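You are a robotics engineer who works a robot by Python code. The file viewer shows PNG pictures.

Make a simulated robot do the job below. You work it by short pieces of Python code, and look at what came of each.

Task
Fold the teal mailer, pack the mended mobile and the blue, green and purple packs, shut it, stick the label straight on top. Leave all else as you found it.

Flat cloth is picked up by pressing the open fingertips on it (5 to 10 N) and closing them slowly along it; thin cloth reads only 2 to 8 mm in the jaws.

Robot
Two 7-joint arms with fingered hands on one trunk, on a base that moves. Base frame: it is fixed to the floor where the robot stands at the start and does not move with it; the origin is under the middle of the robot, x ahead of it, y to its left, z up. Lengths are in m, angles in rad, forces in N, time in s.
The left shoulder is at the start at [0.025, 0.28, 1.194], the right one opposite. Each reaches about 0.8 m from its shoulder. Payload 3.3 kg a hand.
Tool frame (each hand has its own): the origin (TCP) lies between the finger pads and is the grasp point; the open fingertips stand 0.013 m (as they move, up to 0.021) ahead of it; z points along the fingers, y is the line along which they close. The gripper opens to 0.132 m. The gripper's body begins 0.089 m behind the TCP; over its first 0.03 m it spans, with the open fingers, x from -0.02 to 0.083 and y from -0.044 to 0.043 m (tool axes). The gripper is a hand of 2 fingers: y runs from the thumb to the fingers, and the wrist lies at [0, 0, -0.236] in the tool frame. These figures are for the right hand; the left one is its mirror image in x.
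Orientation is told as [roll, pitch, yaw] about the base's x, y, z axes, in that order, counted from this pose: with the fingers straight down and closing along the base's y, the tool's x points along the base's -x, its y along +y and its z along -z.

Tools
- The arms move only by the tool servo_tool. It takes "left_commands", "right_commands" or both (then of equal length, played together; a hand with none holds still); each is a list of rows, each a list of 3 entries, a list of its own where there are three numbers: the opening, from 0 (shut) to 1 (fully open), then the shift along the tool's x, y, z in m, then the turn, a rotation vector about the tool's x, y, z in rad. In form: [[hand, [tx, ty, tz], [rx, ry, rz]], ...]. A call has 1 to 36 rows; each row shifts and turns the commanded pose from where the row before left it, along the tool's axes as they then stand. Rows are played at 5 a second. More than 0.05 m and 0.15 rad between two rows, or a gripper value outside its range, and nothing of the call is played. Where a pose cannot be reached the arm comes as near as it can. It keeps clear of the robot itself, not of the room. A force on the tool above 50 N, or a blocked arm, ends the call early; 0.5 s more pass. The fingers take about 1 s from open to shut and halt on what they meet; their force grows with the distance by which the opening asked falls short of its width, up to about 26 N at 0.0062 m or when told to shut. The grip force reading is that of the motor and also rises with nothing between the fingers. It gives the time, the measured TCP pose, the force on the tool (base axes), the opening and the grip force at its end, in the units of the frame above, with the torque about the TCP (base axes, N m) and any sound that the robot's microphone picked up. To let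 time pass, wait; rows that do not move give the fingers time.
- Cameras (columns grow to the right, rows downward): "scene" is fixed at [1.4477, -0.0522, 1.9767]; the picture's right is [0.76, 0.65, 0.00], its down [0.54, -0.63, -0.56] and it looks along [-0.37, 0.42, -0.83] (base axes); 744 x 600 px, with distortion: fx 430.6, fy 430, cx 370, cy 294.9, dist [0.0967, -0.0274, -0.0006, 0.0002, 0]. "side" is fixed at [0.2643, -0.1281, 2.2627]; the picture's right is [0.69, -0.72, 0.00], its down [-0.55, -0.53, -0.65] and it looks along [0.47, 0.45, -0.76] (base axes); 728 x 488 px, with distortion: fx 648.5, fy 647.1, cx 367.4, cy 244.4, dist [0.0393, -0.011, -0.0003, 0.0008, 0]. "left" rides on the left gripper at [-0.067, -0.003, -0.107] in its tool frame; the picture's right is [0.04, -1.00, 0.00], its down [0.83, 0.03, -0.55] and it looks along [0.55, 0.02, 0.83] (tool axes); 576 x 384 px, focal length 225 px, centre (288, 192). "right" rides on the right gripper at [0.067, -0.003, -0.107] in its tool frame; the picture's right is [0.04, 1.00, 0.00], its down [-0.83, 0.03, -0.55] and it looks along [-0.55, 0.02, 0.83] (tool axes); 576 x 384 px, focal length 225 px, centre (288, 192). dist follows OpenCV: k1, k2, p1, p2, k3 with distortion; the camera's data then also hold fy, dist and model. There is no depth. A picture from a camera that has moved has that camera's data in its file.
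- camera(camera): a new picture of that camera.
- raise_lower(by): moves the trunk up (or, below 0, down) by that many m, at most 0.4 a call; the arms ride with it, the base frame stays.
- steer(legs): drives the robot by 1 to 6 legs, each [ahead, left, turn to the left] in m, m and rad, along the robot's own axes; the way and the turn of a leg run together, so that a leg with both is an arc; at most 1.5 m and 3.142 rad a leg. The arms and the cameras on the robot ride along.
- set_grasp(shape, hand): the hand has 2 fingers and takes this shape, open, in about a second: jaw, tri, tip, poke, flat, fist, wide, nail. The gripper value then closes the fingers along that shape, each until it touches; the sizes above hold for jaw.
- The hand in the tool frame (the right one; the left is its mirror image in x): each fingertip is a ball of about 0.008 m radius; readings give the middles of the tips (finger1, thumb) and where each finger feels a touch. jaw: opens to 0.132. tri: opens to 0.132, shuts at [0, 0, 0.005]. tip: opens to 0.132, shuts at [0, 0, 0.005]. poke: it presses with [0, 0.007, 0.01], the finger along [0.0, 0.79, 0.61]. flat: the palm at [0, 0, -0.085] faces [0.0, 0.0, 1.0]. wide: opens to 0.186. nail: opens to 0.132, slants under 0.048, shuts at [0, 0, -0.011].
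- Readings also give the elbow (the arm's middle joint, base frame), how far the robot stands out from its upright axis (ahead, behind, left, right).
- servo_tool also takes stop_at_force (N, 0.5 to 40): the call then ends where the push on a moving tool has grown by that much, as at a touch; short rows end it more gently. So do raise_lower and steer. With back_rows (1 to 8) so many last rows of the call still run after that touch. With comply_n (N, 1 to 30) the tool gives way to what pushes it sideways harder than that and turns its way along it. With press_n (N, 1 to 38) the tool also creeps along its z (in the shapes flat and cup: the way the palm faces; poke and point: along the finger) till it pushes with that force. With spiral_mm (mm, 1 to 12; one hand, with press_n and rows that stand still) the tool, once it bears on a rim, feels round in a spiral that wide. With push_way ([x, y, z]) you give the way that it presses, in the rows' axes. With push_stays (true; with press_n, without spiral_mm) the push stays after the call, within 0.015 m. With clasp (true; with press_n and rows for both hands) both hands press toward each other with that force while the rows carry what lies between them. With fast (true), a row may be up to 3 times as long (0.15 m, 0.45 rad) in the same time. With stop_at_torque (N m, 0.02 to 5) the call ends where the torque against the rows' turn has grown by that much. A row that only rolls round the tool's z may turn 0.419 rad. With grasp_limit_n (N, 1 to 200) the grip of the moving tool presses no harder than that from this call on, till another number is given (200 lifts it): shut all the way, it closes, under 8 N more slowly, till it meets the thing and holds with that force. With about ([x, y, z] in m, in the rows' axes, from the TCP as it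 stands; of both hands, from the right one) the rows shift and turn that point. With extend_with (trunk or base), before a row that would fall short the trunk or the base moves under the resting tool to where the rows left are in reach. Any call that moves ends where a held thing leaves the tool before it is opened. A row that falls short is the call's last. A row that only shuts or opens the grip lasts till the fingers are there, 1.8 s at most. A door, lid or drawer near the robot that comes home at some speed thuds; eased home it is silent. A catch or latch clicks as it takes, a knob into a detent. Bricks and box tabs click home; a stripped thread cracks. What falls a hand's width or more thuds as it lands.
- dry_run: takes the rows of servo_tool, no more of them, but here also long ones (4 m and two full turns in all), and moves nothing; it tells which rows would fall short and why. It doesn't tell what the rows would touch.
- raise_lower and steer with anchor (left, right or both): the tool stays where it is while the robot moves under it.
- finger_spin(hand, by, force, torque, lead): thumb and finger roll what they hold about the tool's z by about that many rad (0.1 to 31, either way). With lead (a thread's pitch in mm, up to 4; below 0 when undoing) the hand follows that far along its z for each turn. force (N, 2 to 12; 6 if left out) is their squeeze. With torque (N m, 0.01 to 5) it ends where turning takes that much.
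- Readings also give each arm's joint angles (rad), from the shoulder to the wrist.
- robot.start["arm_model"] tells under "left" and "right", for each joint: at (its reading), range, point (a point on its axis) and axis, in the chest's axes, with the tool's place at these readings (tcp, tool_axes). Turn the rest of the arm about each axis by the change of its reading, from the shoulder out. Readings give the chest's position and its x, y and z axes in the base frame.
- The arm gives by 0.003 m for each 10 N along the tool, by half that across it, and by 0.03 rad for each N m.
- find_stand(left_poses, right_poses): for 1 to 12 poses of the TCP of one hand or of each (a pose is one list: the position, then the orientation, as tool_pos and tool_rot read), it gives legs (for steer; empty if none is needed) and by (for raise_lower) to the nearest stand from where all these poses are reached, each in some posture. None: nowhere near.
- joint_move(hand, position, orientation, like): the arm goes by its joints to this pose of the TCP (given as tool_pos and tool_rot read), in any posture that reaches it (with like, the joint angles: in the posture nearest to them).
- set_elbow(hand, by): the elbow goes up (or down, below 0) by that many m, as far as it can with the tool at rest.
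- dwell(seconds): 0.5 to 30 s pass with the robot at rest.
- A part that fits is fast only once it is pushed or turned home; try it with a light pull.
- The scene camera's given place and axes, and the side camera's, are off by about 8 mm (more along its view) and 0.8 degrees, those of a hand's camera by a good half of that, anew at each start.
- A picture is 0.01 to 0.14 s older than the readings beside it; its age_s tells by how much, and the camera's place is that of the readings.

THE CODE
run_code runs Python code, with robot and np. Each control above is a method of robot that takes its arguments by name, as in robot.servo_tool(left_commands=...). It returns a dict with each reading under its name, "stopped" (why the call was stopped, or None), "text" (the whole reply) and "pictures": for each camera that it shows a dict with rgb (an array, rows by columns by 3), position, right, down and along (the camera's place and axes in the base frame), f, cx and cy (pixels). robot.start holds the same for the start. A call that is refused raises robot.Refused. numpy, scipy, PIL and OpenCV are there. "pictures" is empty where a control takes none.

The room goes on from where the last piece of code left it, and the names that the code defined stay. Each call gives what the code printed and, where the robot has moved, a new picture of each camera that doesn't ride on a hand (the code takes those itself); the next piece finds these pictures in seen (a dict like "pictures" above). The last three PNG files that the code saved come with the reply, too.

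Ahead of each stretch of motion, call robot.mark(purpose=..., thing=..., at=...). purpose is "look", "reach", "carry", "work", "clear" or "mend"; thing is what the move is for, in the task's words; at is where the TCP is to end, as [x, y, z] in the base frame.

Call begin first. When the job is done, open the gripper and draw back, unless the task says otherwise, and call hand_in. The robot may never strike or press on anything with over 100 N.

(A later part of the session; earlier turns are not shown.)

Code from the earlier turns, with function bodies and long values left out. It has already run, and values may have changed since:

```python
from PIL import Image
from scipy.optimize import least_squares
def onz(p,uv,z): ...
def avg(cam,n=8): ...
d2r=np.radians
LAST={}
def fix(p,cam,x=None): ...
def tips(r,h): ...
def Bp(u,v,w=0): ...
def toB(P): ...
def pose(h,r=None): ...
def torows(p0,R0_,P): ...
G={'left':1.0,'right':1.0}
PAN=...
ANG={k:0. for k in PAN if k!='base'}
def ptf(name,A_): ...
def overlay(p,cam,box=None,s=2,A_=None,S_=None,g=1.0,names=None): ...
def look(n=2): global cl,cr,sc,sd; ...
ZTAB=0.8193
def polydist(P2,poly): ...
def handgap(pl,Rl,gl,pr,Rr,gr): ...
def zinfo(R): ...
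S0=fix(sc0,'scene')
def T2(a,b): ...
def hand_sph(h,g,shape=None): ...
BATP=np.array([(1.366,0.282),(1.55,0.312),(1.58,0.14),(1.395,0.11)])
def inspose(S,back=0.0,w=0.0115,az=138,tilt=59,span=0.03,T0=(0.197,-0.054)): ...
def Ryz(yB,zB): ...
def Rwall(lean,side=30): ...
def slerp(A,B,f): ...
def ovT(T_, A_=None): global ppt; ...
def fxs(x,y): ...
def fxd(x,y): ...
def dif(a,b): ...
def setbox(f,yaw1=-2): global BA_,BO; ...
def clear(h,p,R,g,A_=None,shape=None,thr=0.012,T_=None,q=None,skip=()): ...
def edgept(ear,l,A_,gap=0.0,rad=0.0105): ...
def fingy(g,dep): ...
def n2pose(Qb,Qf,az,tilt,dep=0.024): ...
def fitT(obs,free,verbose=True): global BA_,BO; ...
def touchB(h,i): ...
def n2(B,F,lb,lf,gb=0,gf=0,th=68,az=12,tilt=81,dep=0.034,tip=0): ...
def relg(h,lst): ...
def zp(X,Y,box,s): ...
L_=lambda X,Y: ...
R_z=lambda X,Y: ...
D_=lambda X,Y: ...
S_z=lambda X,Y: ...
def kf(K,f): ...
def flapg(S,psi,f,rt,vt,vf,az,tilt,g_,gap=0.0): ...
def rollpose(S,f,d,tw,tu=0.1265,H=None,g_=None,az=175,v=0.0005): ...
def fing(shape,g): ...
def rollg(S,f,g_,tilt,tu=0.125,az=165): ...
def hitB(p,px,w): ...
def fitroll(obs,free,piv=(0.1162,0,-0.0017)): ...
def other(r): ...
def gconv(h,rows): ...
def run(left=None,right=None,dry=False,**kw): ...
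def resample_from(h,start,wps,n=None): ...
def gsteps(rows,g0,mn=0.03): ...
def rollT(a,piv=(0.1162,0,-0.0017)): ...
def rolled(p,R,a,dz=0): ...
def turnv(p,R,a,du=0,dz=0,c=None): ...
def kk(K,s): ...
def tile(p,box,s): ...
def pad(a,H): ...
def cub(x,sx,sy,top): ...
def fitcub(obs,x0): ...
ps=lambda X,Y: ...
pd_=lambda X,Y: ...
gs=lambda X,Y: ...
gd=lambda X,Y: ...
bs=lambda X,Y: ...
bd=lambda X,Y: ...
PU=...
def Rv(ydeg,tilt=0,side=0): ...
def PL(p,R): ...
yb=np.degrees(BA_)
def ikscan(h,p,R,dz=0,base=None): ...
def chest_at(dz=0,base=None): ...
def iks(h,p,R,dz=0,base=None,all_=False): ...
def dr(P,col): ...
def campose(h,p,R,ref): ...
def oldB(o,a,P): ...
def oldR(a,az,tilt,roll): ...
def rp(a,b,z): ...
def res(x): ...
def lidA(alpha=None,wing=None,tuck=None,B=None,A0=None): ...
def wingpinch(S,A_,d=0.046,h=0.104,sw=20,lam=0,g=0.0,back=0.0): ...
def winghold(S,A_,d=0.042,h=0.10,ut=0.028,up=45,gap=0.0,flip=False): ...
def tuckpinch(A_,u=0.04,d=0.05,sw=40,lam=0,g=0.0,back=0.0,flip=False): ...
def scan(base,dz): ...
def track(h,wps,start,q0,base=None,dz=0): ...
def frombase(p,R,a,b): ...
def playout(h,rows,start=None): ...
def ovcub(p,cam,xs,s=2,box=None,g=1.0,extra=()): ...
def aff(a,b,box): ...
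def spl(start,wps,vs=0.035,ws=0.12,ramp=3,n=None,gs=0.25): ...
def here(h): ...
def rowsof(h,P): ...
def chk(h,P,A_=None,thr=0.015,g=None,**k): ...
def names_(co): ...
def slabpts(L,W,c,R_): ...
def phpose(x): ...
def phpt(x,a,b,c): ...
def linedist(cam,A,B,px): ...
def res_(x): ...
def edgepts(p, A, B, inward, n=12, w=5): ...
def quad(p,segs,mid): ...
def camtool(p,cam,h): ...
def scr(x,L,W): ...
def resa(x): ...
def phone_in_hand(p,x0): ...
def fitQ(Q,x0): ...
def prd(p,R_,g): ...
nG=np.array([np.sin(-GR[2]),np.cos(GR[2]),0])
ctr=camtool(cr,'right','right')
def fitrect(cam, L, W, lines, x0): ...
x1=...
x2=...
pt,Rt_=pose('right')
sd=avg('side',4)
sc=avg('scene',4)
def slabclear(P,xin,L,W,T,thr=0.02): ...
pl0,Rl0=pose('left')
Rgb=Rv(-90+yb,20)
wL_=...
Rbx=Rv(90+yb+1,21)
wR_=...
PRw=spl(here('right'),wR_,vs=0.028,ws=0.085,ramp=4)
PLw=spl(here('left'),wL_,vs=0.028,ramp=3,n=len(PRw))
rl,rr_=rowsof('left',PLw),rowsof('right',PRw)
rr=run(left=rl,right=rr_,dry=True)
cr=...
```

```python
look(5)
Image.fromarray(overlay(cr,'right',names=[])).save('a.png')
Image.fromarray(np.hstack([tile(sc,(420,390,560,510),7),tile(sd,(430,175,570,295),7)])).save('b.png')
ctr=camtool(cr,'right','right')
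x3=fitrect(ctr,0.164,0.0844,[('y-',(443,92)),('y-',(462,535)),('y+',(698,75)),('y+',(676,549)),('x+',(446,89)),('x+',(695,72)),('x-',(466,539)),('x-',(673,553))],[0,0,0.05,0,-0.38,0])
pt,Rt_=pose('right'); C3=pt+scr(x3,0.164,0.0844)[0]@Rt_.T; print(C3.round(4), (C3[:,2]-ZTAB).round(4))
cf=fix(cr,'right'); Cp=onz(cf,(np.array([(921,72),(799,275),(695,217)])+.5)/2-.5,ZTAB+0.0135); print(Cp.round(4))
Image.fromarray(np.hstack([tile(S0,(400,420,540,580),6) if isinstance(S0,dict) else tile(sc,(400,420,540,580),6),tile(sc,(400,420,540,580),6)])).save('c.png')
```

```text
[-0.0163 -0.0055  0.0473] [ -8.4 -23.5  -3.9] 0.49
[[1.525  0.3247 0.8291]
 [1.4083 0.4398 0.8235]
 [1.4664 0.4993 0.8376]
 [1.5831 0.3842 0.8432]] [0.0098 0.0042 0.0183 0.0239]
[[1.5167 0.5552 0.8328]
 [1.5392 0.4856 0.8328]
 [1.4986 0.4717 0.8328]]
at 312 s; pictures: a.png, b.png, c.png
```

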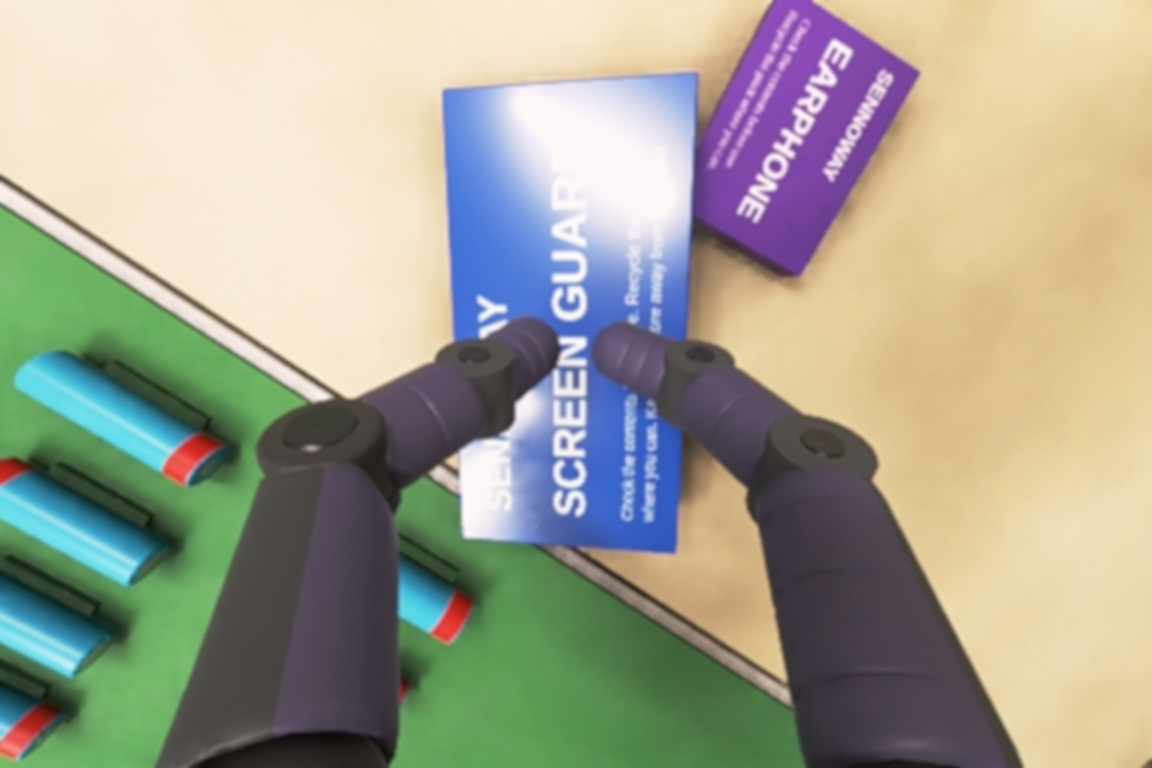

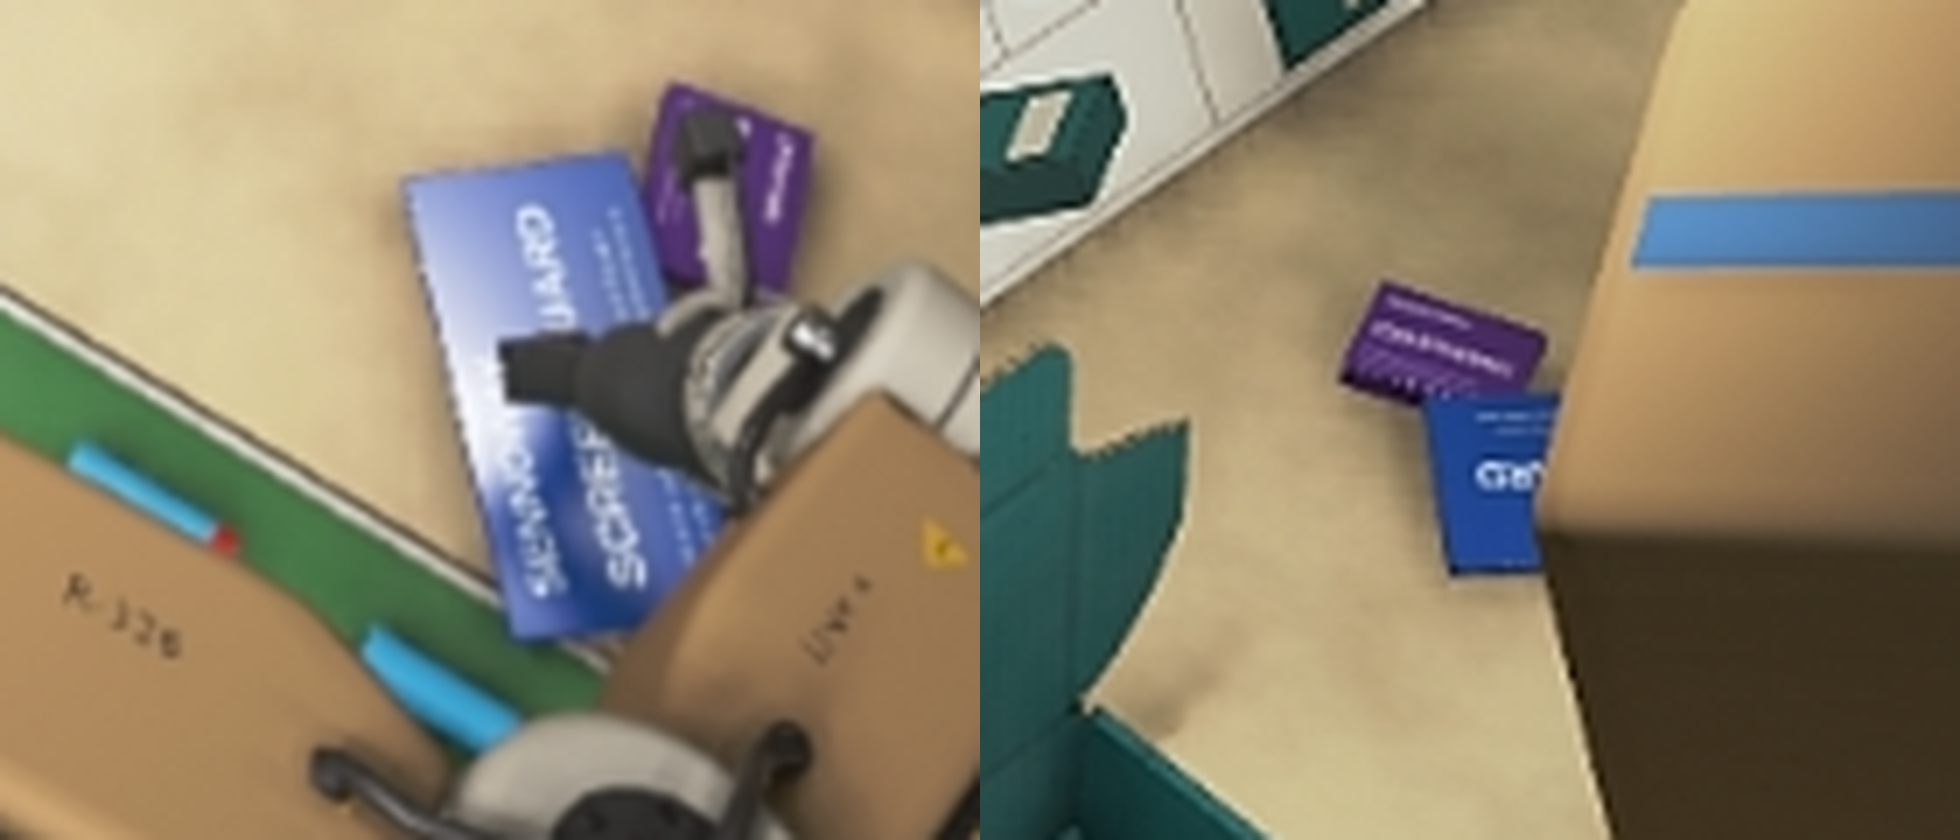

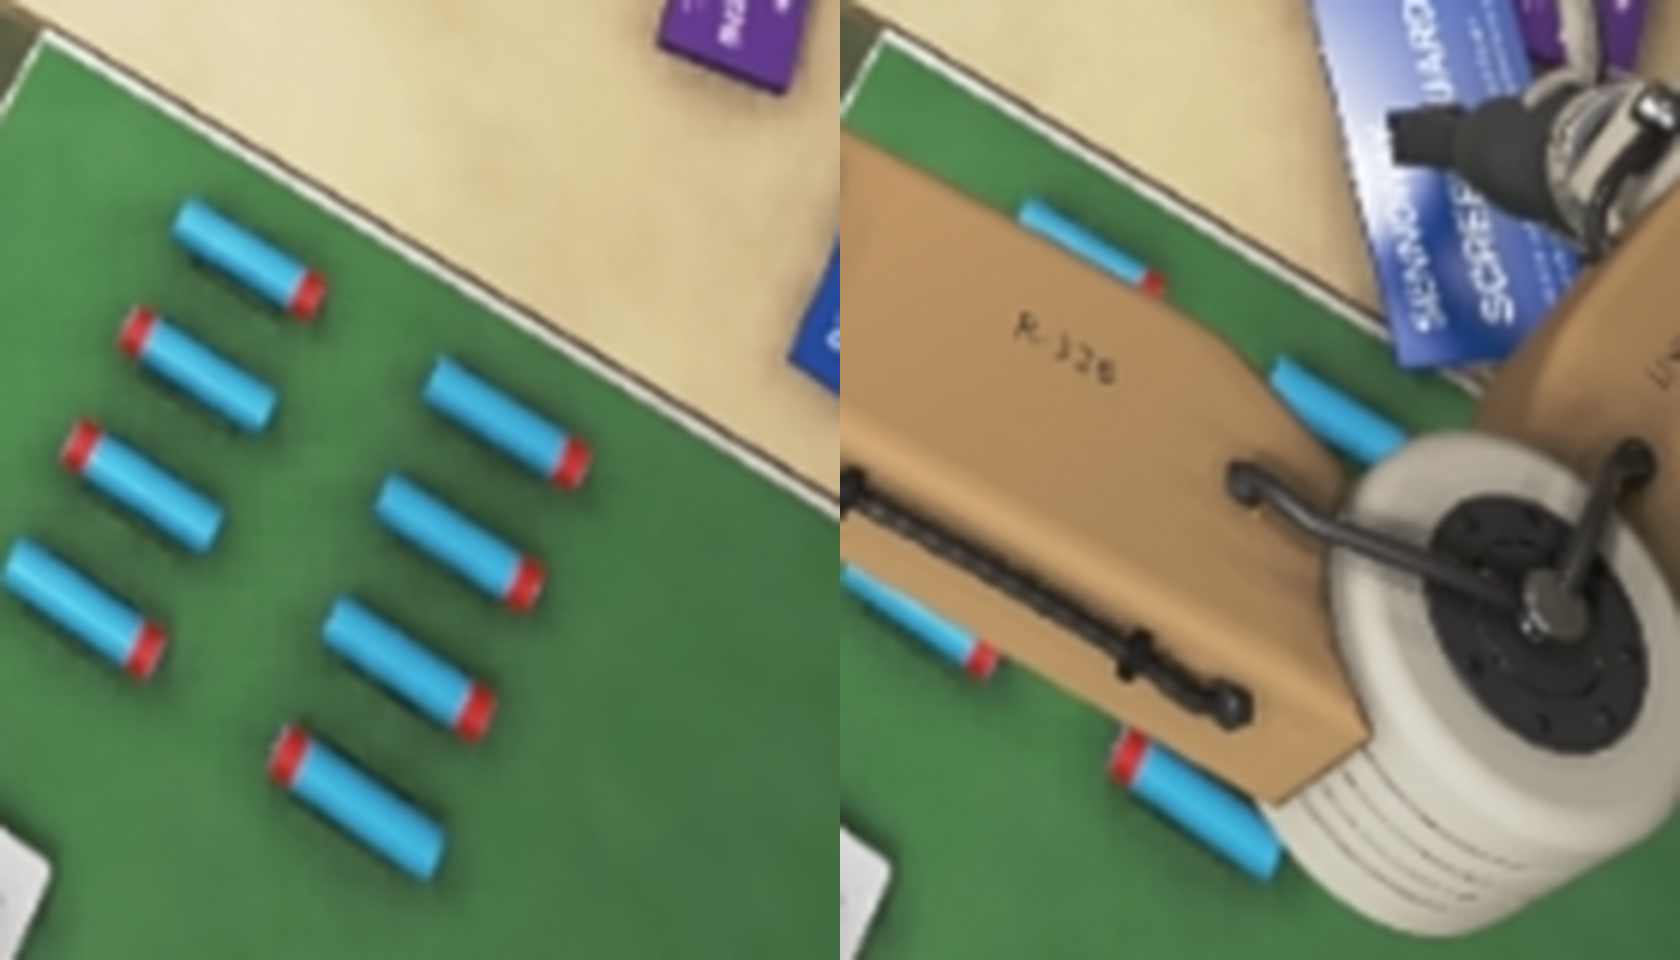

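```python
cB=C3.mean(0); eB=(C3[1]+C3[2]-C3[0]-C3[3])/2; eB[2]=0; eB/=np.linalg.norm(eB); nB=np.array([eB[1],-eB[0],0]); hd=np.degrees(np.arctan2(nB[1],nB[0])); print(cB,hd)
Rb2=Rv(hd,26)
def tipsat(lat,st,z,R_=None): R_=Rb2 if R_ is None else R_; c=np.r_[cB[:2],z]+nB*lat+eB*st; return c-R_[:,2]*0.005
robot.mark(purpose="mend", thing="blue pack", at=[float(x) for x in tipsat(0.024,-0.004,0.833)])
Pw=spl(here('right'),[(tipsat(0.012,-0.012,0.866),Rb2,1.0)],vs=0.01,ramp=2,n=5,gs=0.3)
Pw=[(p_,R_,min(1.0,0.45+0.3*i)) for i,(p_,R_,g_) in enumerate(Pw)]
Pw+=spl(Pw[-1],[(tipsat(0.016,-0.004,0.8325),Rb2,1.0)],vs=0.012,ramp=2)
rr=run(right=rowsof('right',Pw),dry=True)
if 'every row' in rr['text']:
    r=run(right=rowsof('right',Pw)); print(tips(r,'right'),r['right_force'],r.get('right_touch'))
    cr=avg('right',4); Image.fromarray(overlay(cr,'right',names=[])).save('a.png')
```

```text
[1.4957 0.412  0.8334] 45.3938266927254
DRY 9 every row is in reach
right fingertips at the last pose, as now bent (base frame): [[1.516, 0.428, 0.833], [1.5, 0.411, 0.833]]
t 315.4 stopped: None {'left_touch': [[0.0008, 0.0286, 0.0046], [0.0002, -0.0274, 0.0054]], "right joints allow a turn about the tool's z of": [0.873, -5.585]}
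  right tcpB [0.4301 0.0483 0.0167] zB [-0.34  0.29 -0.9 ] F_B [ 1.1 -0.9  0.6] gap 0.1321 gf 0.0 tipsB [[0.4768, 0.1057, 0.0127], [0.3791, -0.0073, 0.0128]] q [0.96, 1.22, -1.4, 1.18, -0.82, 0.33, 2.25]
[[1.5614 0.4753 0.8337]
 [1.4558 0.3698 0.8338]] [1.0, -1.0, 0.6] None
at 315 s; pictures: scene, side, a.png
```

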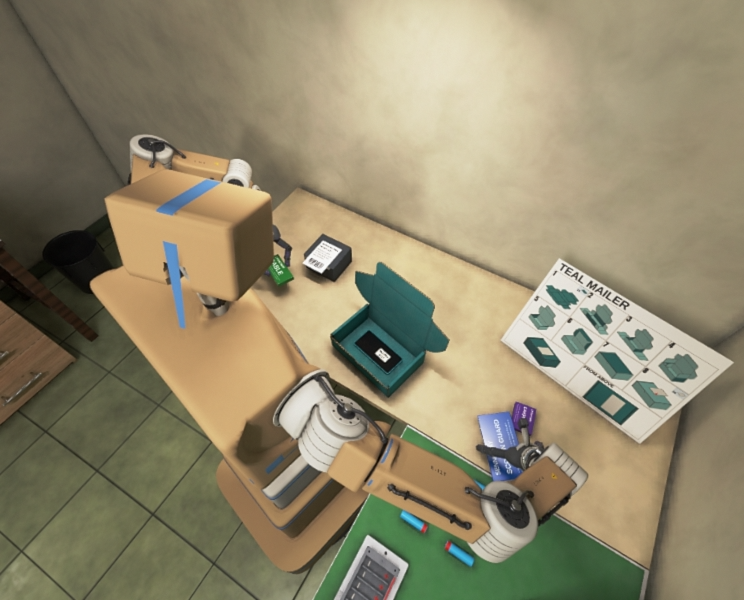

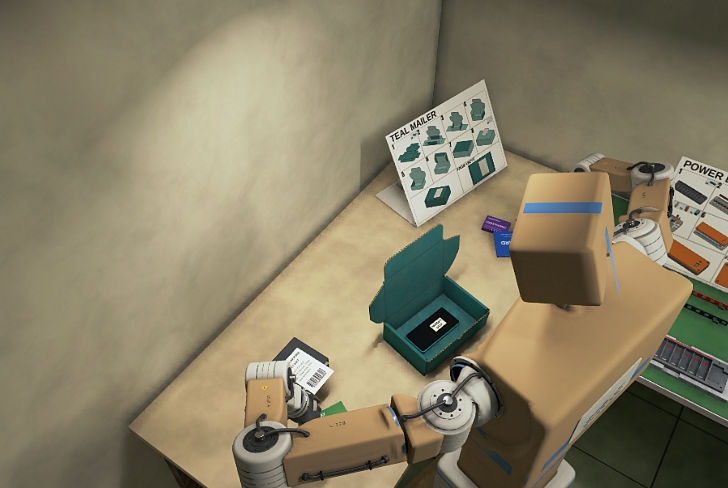

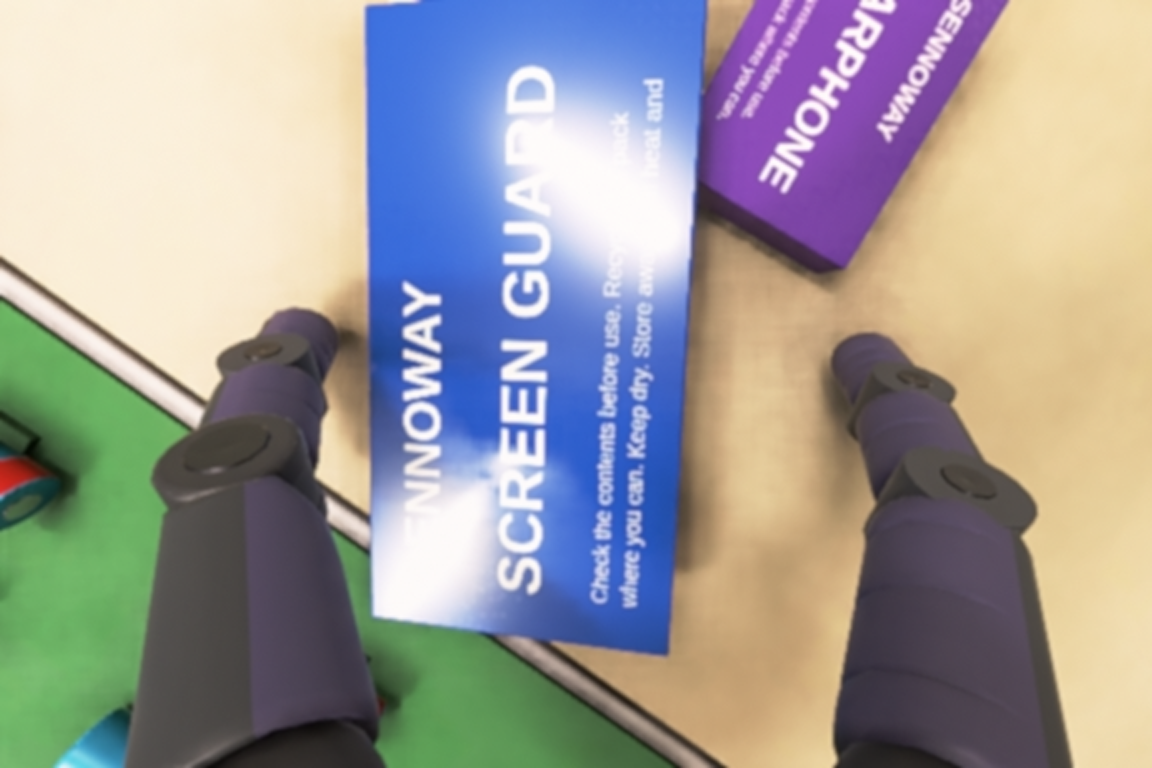

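```python
pt,Rt_=pose('right')
Pw=[(pt+nB*a+[0,0,-b],Rt_,g_) for a,b,g_ in((0.002,0.0018,0.96),(0.006,0.0022,0.92),(0.010,0.0022,0.88),(0.014,0.0022,0.84),(0.018,0.0022,0.80),(0.019,0.0022,0.80))]
r=run(right=rowsof('right',Pw)); print(tips(r,'right'),r['right_fingertips'],r['right_force'],r.get('right_touch'))
cr=avg('right',5); Image.fromarray(overlay(cr,'right',names=[])).save('a.png')
```

```text
t 317.1 stopped: None {'left_touch': [[0.0, 0.0272, 0.0044], [0.0, -0.0277, 0.0049]], "right joints allow a turn about the tool's z of": [1.571, -5.585]}
  right tcpB [0.4441 0.062  0.0142] zB [-0.34  0.29 -0.9 ] F_B [0.6 0.5 0.3] gap 0.1027 gf 0.0 tipsB [[0.4778, 0.1047, 0.0084], [0.4041, 0.0176, 0.0097]] q [1.01, 1.14, -1.44, 1.0, -0.87, 0.4, 2.17]
[[1.5624 0.4742 0.8294]
 [1.4825 0.3927 0.8307]] [[-0.0007, 0.0543, 0.0061], [-0.0005, -0.0598, 0.0048]] [0.6, 0.5, 0.3] None
at 317 s; pictures: scene, side, a.png
```

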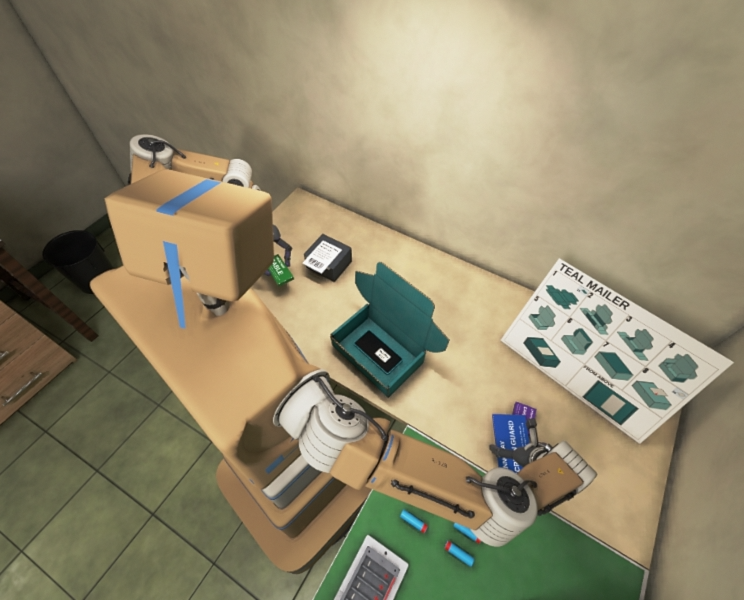

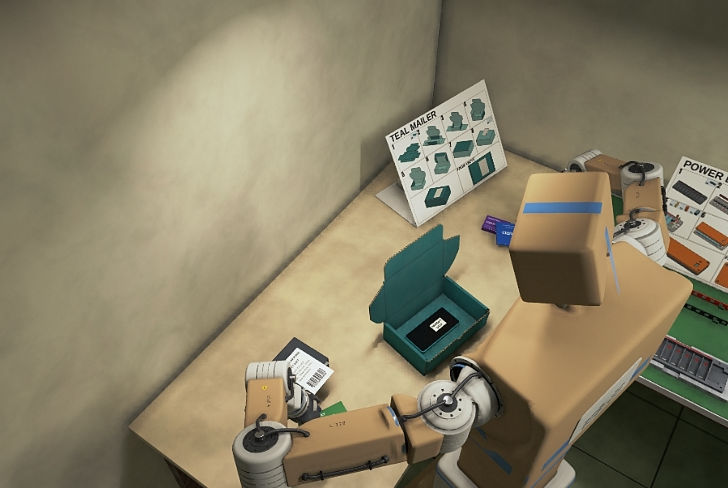

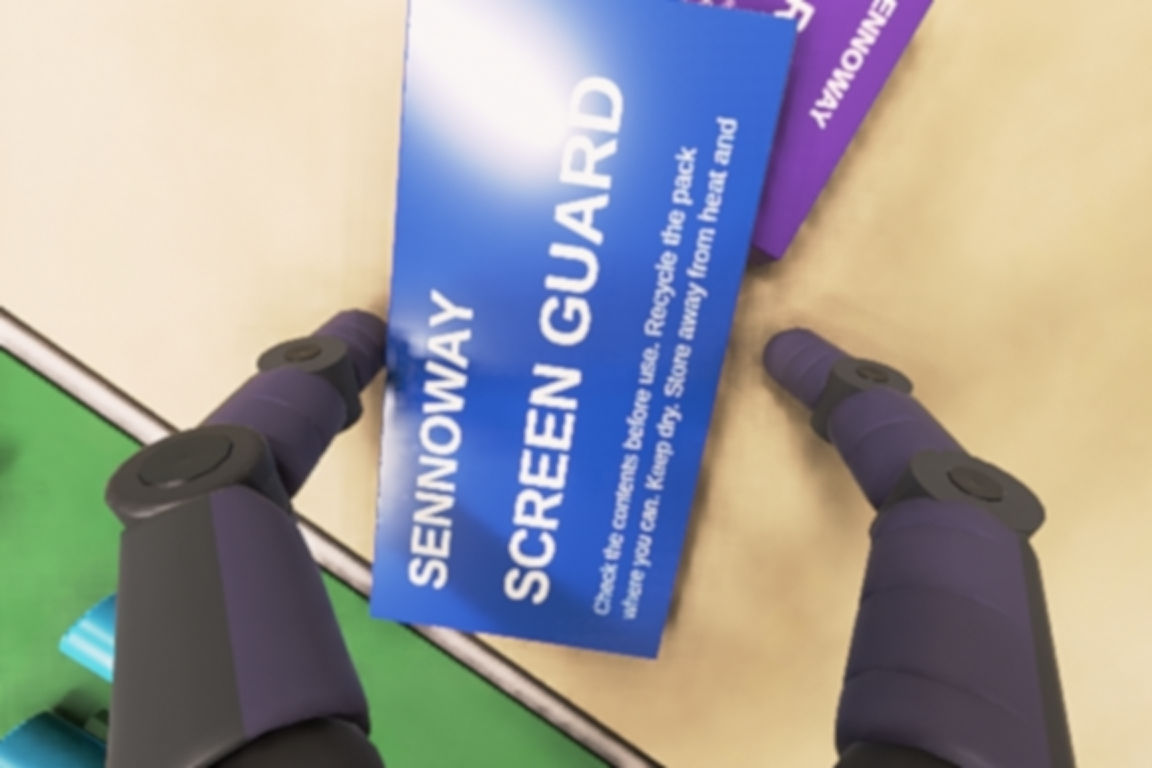

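```python
x4=fitrect(ctr,0.164,0.0844,[('y-',(408,3)),('y-',(370,614)),('y+',(799,20)),('y+',(657,656)),('x+',(690,3)),('x+',(795,16)),('x-',(374,617)),('x-',(654,659))],[0,0,0.0,0,-0.38,0.05])
pt,Rt_=pose('right'); C4=pt+scr(x4,0.164,0.0844)[0]@Rt_.T; print(C4.round(4),(C4[:,2]-ZTAB).round(4))
for nm,x in(('flat on table',x1),('now',x4)):
    Cs,Rp=scr(x,0.164,0.0844)
    for t in ([[-0.0004,0.0443,0.0053],[0.0002,-0.0559,0.0045]] if x is x1 else LAST['right_fingertips']): print(nm,((np.array(t)-x[:3])@Rp*1000).round(1))
```

```text
[-0.0009 -0.0086  0.001 ] [ -4.1 -21.2   5.6] 0.82
[[1.5387 0.3379 0.8249]
 [1.4356 0.4646 0.8394]
 [1.5013 0.5176 0.8429]
 [1.6043 0.3908 0.8284]] [0.0056 0.0201 0.0236 0.0091]
flat on table [-1.6 50.3 -4.9]
flat on table [ -0.7 -49.9  -4.9]
now [ 8.9 61.9  7.9]
now [ -3.8 -51.2   0.8]
at 317 s; pictures: none, as the robot has not moved
```

```python
Cs,Rp=scr(x4,0.164,0.0844)
Tt=pt+Rt_@(x4[:3]+Rp@np.array([-0.002,-0.056,0.0010])); Ff=pt+Rt_@(x4[:3]+Rp@np.array([-0.002,0.058,0.0018])); print(Tt,Ff)
y_=(Ff-Tt)/np.linalg.norm(Ff-Tt); z_=Rt_[:,2]-(Rt_[:,2]@y_)*y_; z_/=np.linalg.norm(z_); Rn=np.c_[np.cross(y_,z_),y_,z_]
pn=(Tt+Ff)/2-Rn@np.array([0,-0.002,0.0052])
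Pw=spl(here('right'),[(pn,Rn,0.8)],vs=0.01,ws=0.06,ramp=1,n=3)
r=run(right=rowsof('right',Pw)+[[0.0,[0,0,0],[0,0,0]]],grasp_limit_n=9); print(tips(r,'right'),r['right_fingertips'],r['right_force'],r.get('right_touch'))
cr=avg('right',5); Image.fromarray(overlay(cr,'right',names=[])).save('a.png')
```

```text
[1.4777 0.3911 0.8304] [1.5663 0.4627 0.8343]
t 319.8 stopped: None {'left_touch': [[-0.0003, 0.0269, 0.005], [-0.0008, -0.0282, 0.0057]], 'right_touch': [[-0.0003, 0.039, 0.0049], [-0.0004, -0.0448, 0.0047]], "right joints allow a turn about the tool's z of": [0.698, -5.76]}
  right tcpB [0.4439 0.0534 0.0175] zB [-0.28  0.34 -0.9 ] F_B [0.6 0.2 0.5] gap 0.0772 gf 8.8 tipsB [[0.475, 0.0854, 0.0141], [0.4058, 0.0203, 0.0119]] q [0.9, 1.25, -1.35, 1.22, -0.76, 0.26, 2.35]
[[1.5582 0.4552 0.8351]
 [1.4844 0.3953 0.8329]] [[-0.0003, 0.0445, 0.0051], [0.0001, -0.0505, 0.0046]] [0.6, 0.2, 0.5] [[-0.0003, 0.039, 0.0049], [-0.0004, -0.0448, 0.0047]]
at 320 s; pictures: scene, side, a.png
```

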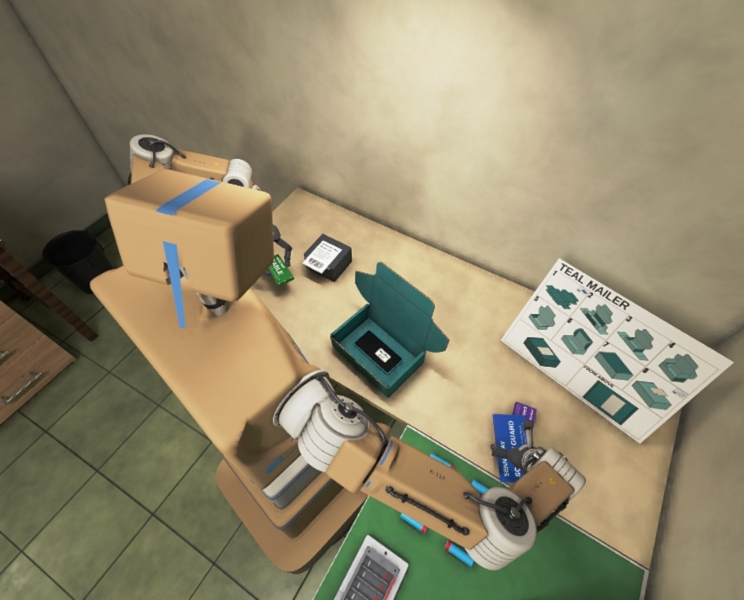

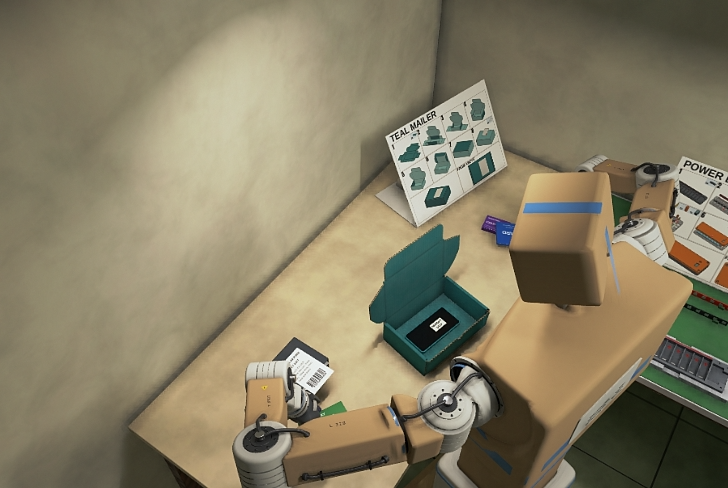

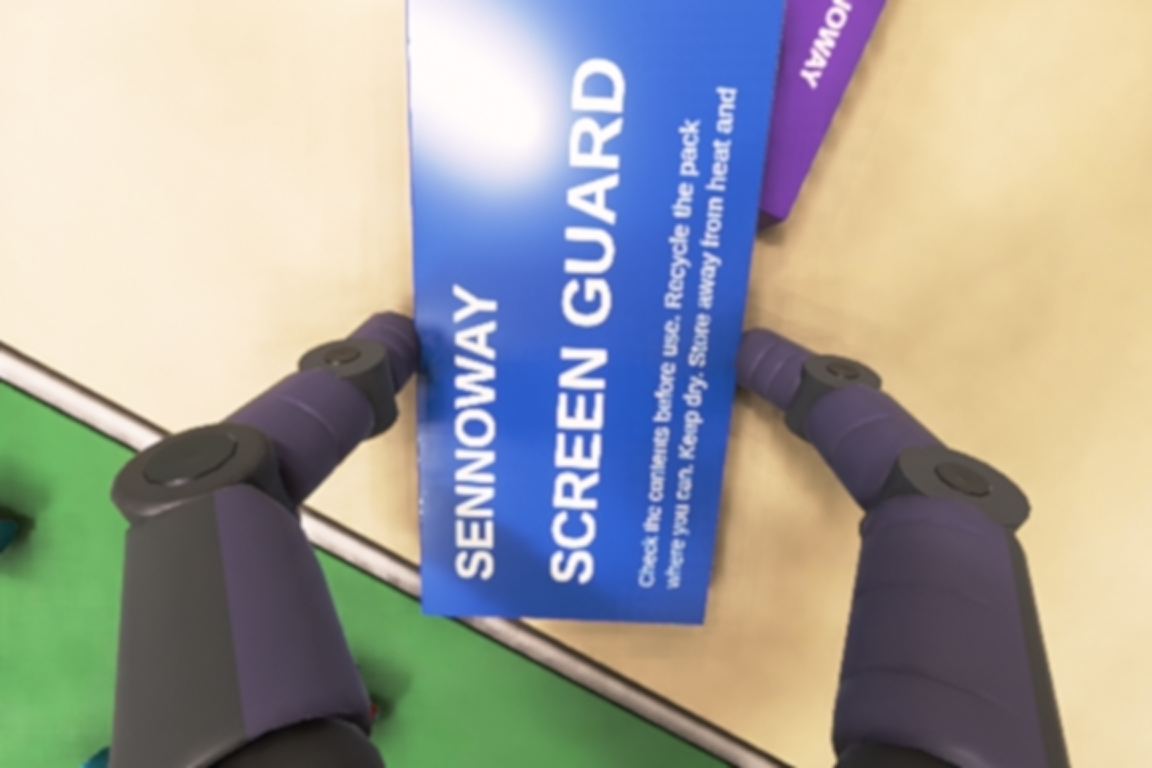

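```python
x5=np.array([0,-0.003,0.002,0,d2r(-21),0])
pr0,Rcur=pose('right')
Rbx=Rv(90+yb+1,22)
wR_=[(pr0+[-0.008,-0.002,0.03],Rv(41,25),0),(np.array([1.43,0.395,0.905]),Rv(62,23),0),(Bp(0.24,-0.02,0.118),Rv(83,22),0),(Bp(0.13,-0.012,0.12),Rbx,0),(Bp(0.004,0.004,0.105),Rbx,0)]
PRw=spl(here('right'),wR_,vs=0.032,ws=0.09,ramp=4); chk('right',PRw[3:],g=0.6,thr=0.012); slabclear(PRw,x5,0.165,0.085,0.007,0.012)
wL_=[(Bp(-0.34,-0.032,0.12),Rv(-100,21),0),(Bp(-0.255,-0.02,0.122),Rgb,0)]
PLw=spl(here('left'),wL_,vs=0.028,ramp=3,n=len(PRw)); print(min(prd(w[0],w[1],0.38)[1] for w in PLw))
rl,rr_=rowsof('left',PLw),rowsof('right',PRw)
rr=run(left=rl,right=rr_,dry=True)
if 'every row' in rr['text']:
    robot.mark(purpose="carry", thing="blue pack (right hand), green pack (left hand)", at=[float(x) for x in Bp(0,0.005,0.02)])
    r=run(left=rl,right=rr_); print(r['right_fingertips'],r['left_fingertips'],other(r))
    cl=avg('left',3); cr=avg('right',4); Image.fromarray(overlay(cl,'left',names=['base','F','B'])).save('a.png'); Image.fromarray(overlay(cr,'right',names=['base','F','B'])).save('b.png')
```

```text
0 [0.443 0.053 0.025] {'purple': 8}
35
DRY 20 every row is in reach
left fingertips at the last pose, as now bent (base frame): [[0.823, 0.37, 0.939], [0.827, 0.435, 0.939]]
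right fingertips at the last pose, as now bent (base frame): [[1.083, 0.455, 0.918], [1.077, 0.359, 0.918]]
t 325.0 stopped: None {'left_touch': [[0.0002, 0.0267, 0.0049], [-0.0005, -0.028, 0.0049]], 'right_touch': [[0.0004, 0.0393, 0.005], [-0.0009, -0.046, 0.0025]], "left joints allow a turn about the tool's z of": [2.793, -3.316], "right joints allow a turn about the tool's z of": [0.175, -6.109]}
  left tcpB [-0.2545 -0.0199  0.1235] zB [ 0.35  0.   -0.94] F_B [-0.2 -0.6  0.1] gap 0.0493 gf 10.2 tipsB [[-0.2524, -0.0521, 0.1186], [-0.2531, 0.0128, 0.1185]] q [1.64, 0.8, -1.88, 2.13, -0.98, -0.02, -0.28]
  right tcpB [0.0057 0.0072 0.1031] zB [-0.37 -0.   -0.93] F_B [ 0.2 -0.6 -1. ] gap 0.0767 gf 9.2 tipsB [[0.0036, 0.0512, 0.0995], [0.0046, -0.0433, 0.0986]] q [1.29, 0.45, -1.44, 1.83, -1.25, -0.16, 2.83]
[[-0.0001, 0.044, 0.0041], [0.0001, -0.0505, 0.0046]] [[0.0004, 0.0322, 0.0053], [-0.0005, -0.0327, 0.0052]] []
at 325 s; pictures: scene, side, a.png, b.png
```

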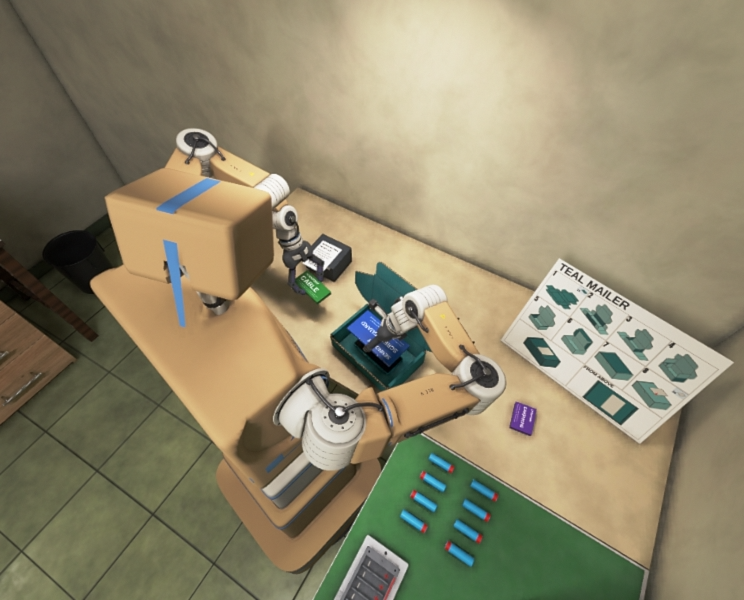

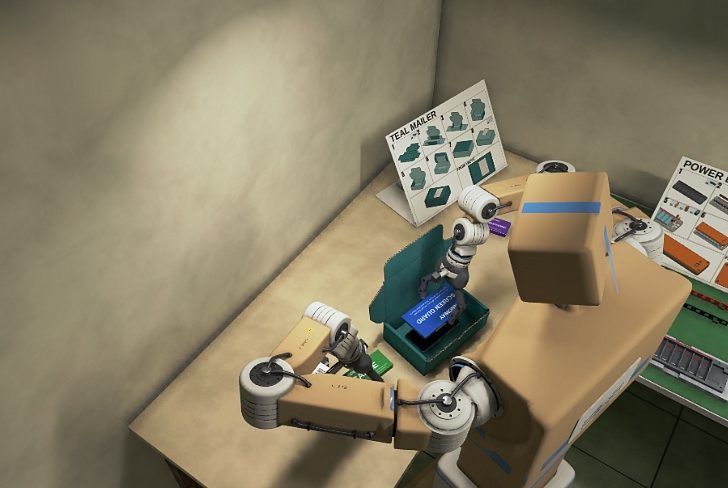

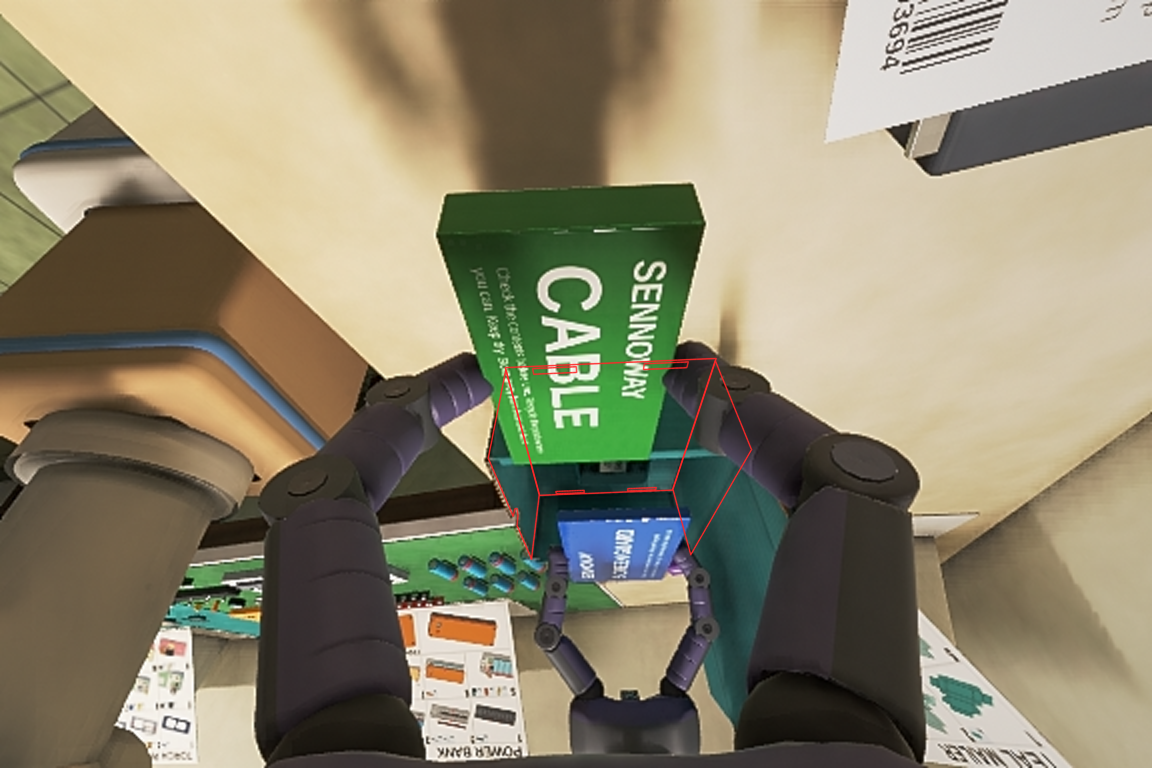

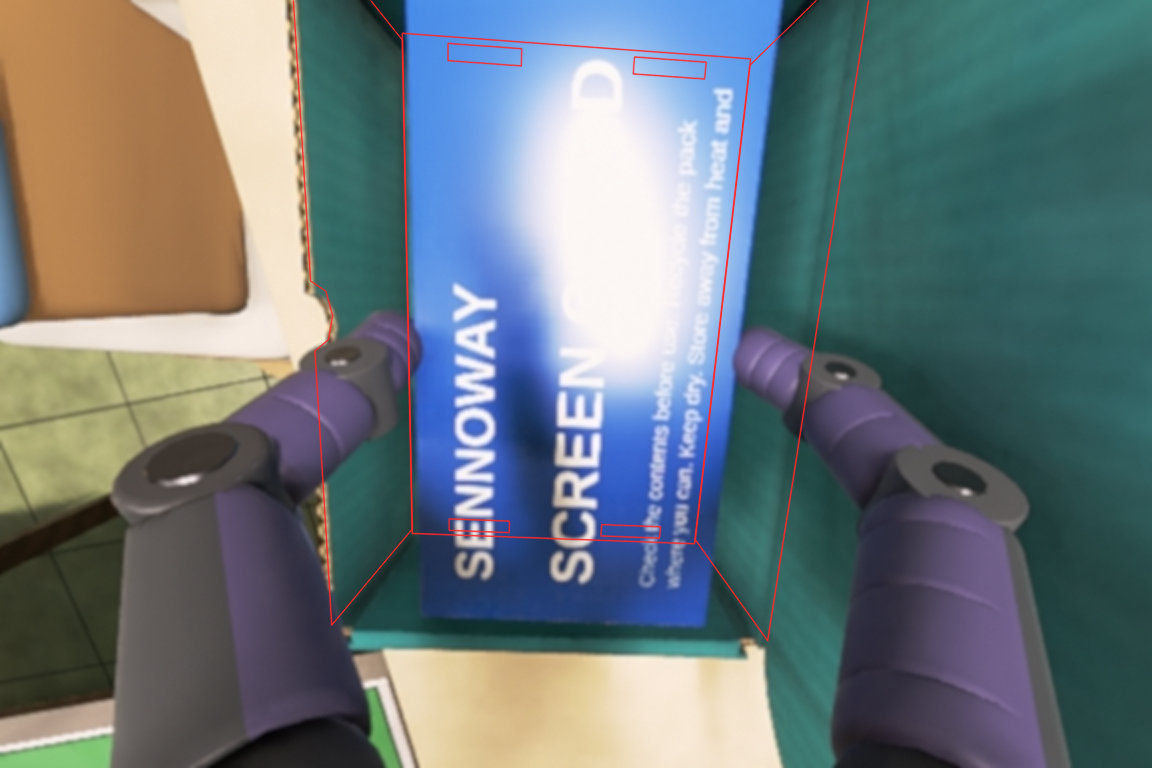

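```python
Rbx=Rv(90+yb,21.5); pdn=Bp(0.005,0.0025,0.0195)
print(clear('right',pdn,Rbx,0.69,thr=0.014,skip=('base',)))
Pw=spl(here('right'),[(pdn,Rbx,0)],vs=0.022,ramp=3)
rr=run(right=rowsof('right',Pw),dry=True)
if 'every row' in rr['text']:
    r=run(right=rowsof('right',Pw)); print(r['right_fingertips'],r['right_force'])
    cr=avg('right',4); Image.fromarray(overlay(cr,'right',names=['base','F','B'])).save('b.png')
```

```text
{'ftip-B': 10, 'f0-B': 11, 'f1-B': 12, 'f2-B': 12, 'f2-lid': 14, 'ftip-table': 8, 'ttip-table': 8}
DRY 6 every row is in reach
right fingertips at the last pose, as now bent (base frame): [[1.082, 0.449, 0.834], [1.076, 0.354, 0.834]]
t 326.6 stopped: None {'left_touch': [[-0.0003, 0.0267, 0.005], [-0.0003, -0.0279, 0.0047]], 'right_touch': [[-0.0005, 0.0394, 0.0057], [0.0002, -0.0443, 0.0029]], "right joints allow a turn about the tool's z of": [0.349, -6.109]}
  right tcpB [0.0041 0.001  0.0197] zB [-0.36 -0.   -0.93] F_B [ 1.1 -0.3  5.6] gap 0.0768 gf 9.2 tipsB [[0.0027, 0.045, 0.0158], [0.0024, -0.0495, 0.0155]] q [1.11, 0.41, -1.53, 1.65, -1.09, -0.28, 2.64]
[[-0.0001, 0.044, 0.0041], [0.0001, -0.0505, 0.0046]] [1.1, -0.4, 5.6]
at 327 s; pictures: scene, side, b.png
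```

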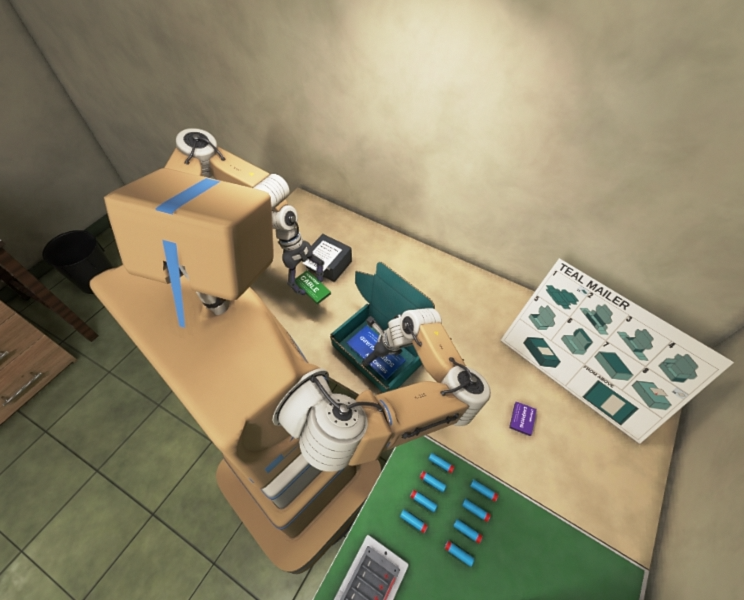

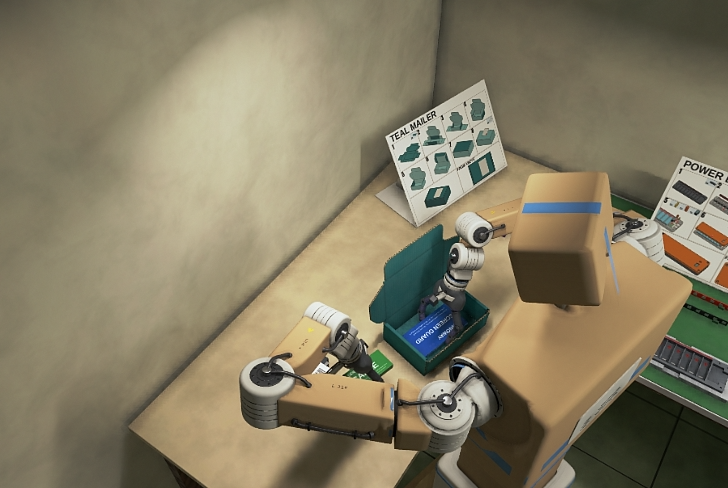

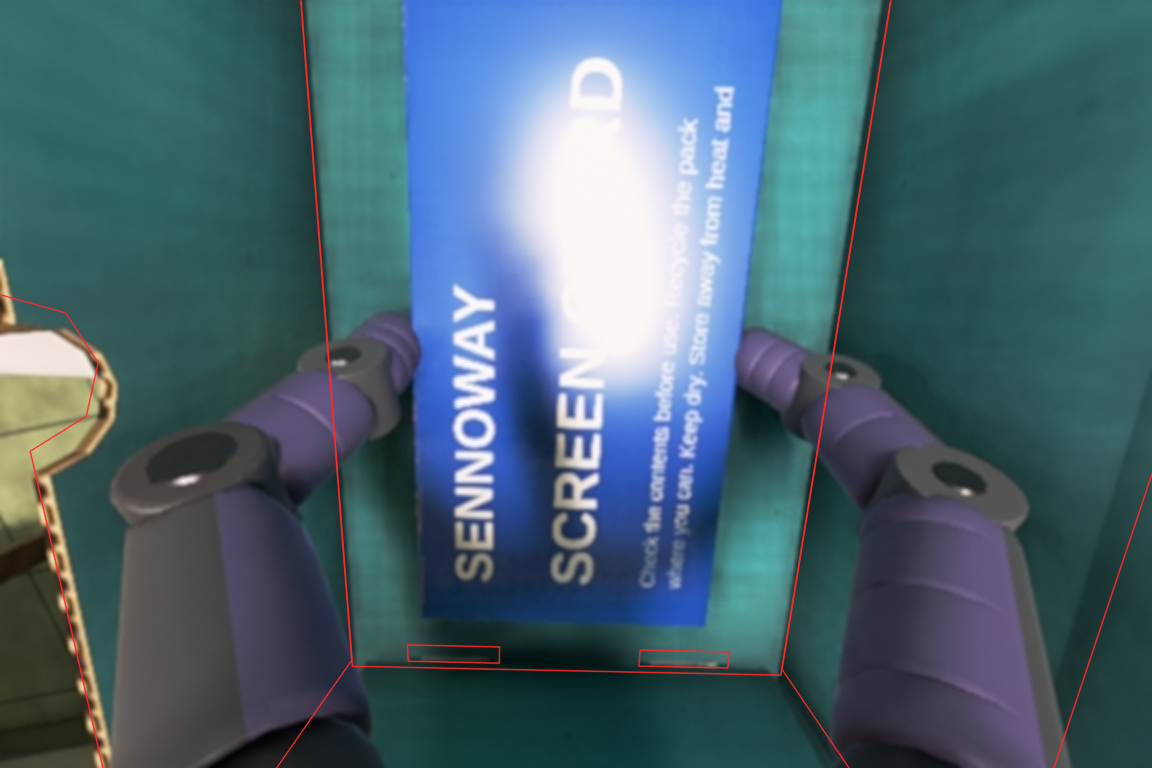

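```python
robot.mark(purpose="clear", thing="blue pack", at=[float(x) for x in Bp(0.02,0,0.11)])
r=run(right=[[0.70,[0,0,0],[0,0,0]]]); print(r['right_fingertips'],r['right_force'],r.get('right_touch'))
Rpu=Rv(18.4,21); cpu=np.array([1.5023,0.512,0.8312]); ppu=cpu-Rpu[:,2]*0.005
wR_=[(Bp(0.012,0.001,0.10),Rv(90+yb+1,22),0.70),(Bp(0.10,-0.014,0.128),Rv(90+yb+1,23),0.70),(Bp(0.25,-0.012,0.125),Rv(72,23),0.66),(ppu-Rpu[:,2]*0.075,Rv(26,22),0.58),(ppu-Rpu[:,2]*0.032,Rpu,0.56)]
PRw=spl(here('right'),wR_,vs=0.042,ws=0.12,ramp=2); print(len(PRw)); chk('right',PRw,thr=0.009,skip=('base',))
Rgb=Rv(-90+yb,21)
nw=6; PLw=[here('left')]*nw+spl(here('left'),[(Bp(-0.14,-0.012,0.122),Rgb,0),(Bp(-0.035,0.0,0.112),Rgb,0),(Bp(-0.014,0.002,0.075),Rgb,0)],vs=0.035,ramp=3,n=len(PRw)-nw); print(len(PLw)); chk('left',PLw,g=0.38,thr=0.012)
print([handgap(a[0],a[1],0.38,b[0],b[1],b[2])[2] for a,b in zip(PLw,PRw)])
rl,rr_=rowsof('left',PLw),gsteps(rowsof('right',PRw),G['right'])
rr=run(left=rl+torows(PLw[-1][0],PLw[-1][1],[(Bp(-0.014,0.002,0.034),Rgb,0)]),right=rr_+torows(PRw[-1][0],PRw[-1][1],[(ppu,Rpu,0.56)]),dry=True)
```

```text
t 328.4 stopped: None {'left_mean force': [0.03, -0.15, -0.85], 'left_touch': [[-0.0003, 0.0265, 0.0052], [-0.0004, -0.0277, 0.0052]], 'right_mean force': [-0.22, -0.25, 1.11], "right joints allow a turn about the tool's z of": [0.524, -6.109]}
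  right tcpB [0.0039 0.0014 0.0203] zB [-0.36 -0.   -0.93] F_B [ 0.6 -0.2 -0.3] gap 0.0914 gf 0.0 tipsB [[0.0018, 0.0554, 0.0152], [0.002, -0.0541, 0.0155]] q [1.11, 0.41, -1.53, 1.65, -1.09, -0.28, 2.64]
[[0.0002, 0.054, 0.0055], [0.0, -0.0555, 0.0052]] [0.6, -0.2, -0.3] None
17
17
[211, 227, 247, 285, 326, 367, 399, 421, 427, 428, 429, 427, 421, 409, 393, 382, 374]
DRY 18 every row is in reach
left fingertips at the last pose, as now bent (base frame): [[1.064, 0.375, 0.849], [1.068, 0.44, 0.849]]
right fingertips at the last pose, as now bent (base frame): [[1.552, 0.529, 0.827], [1.448, 0.494, 0.828]]
at 328 s; pictures: scene, side
```

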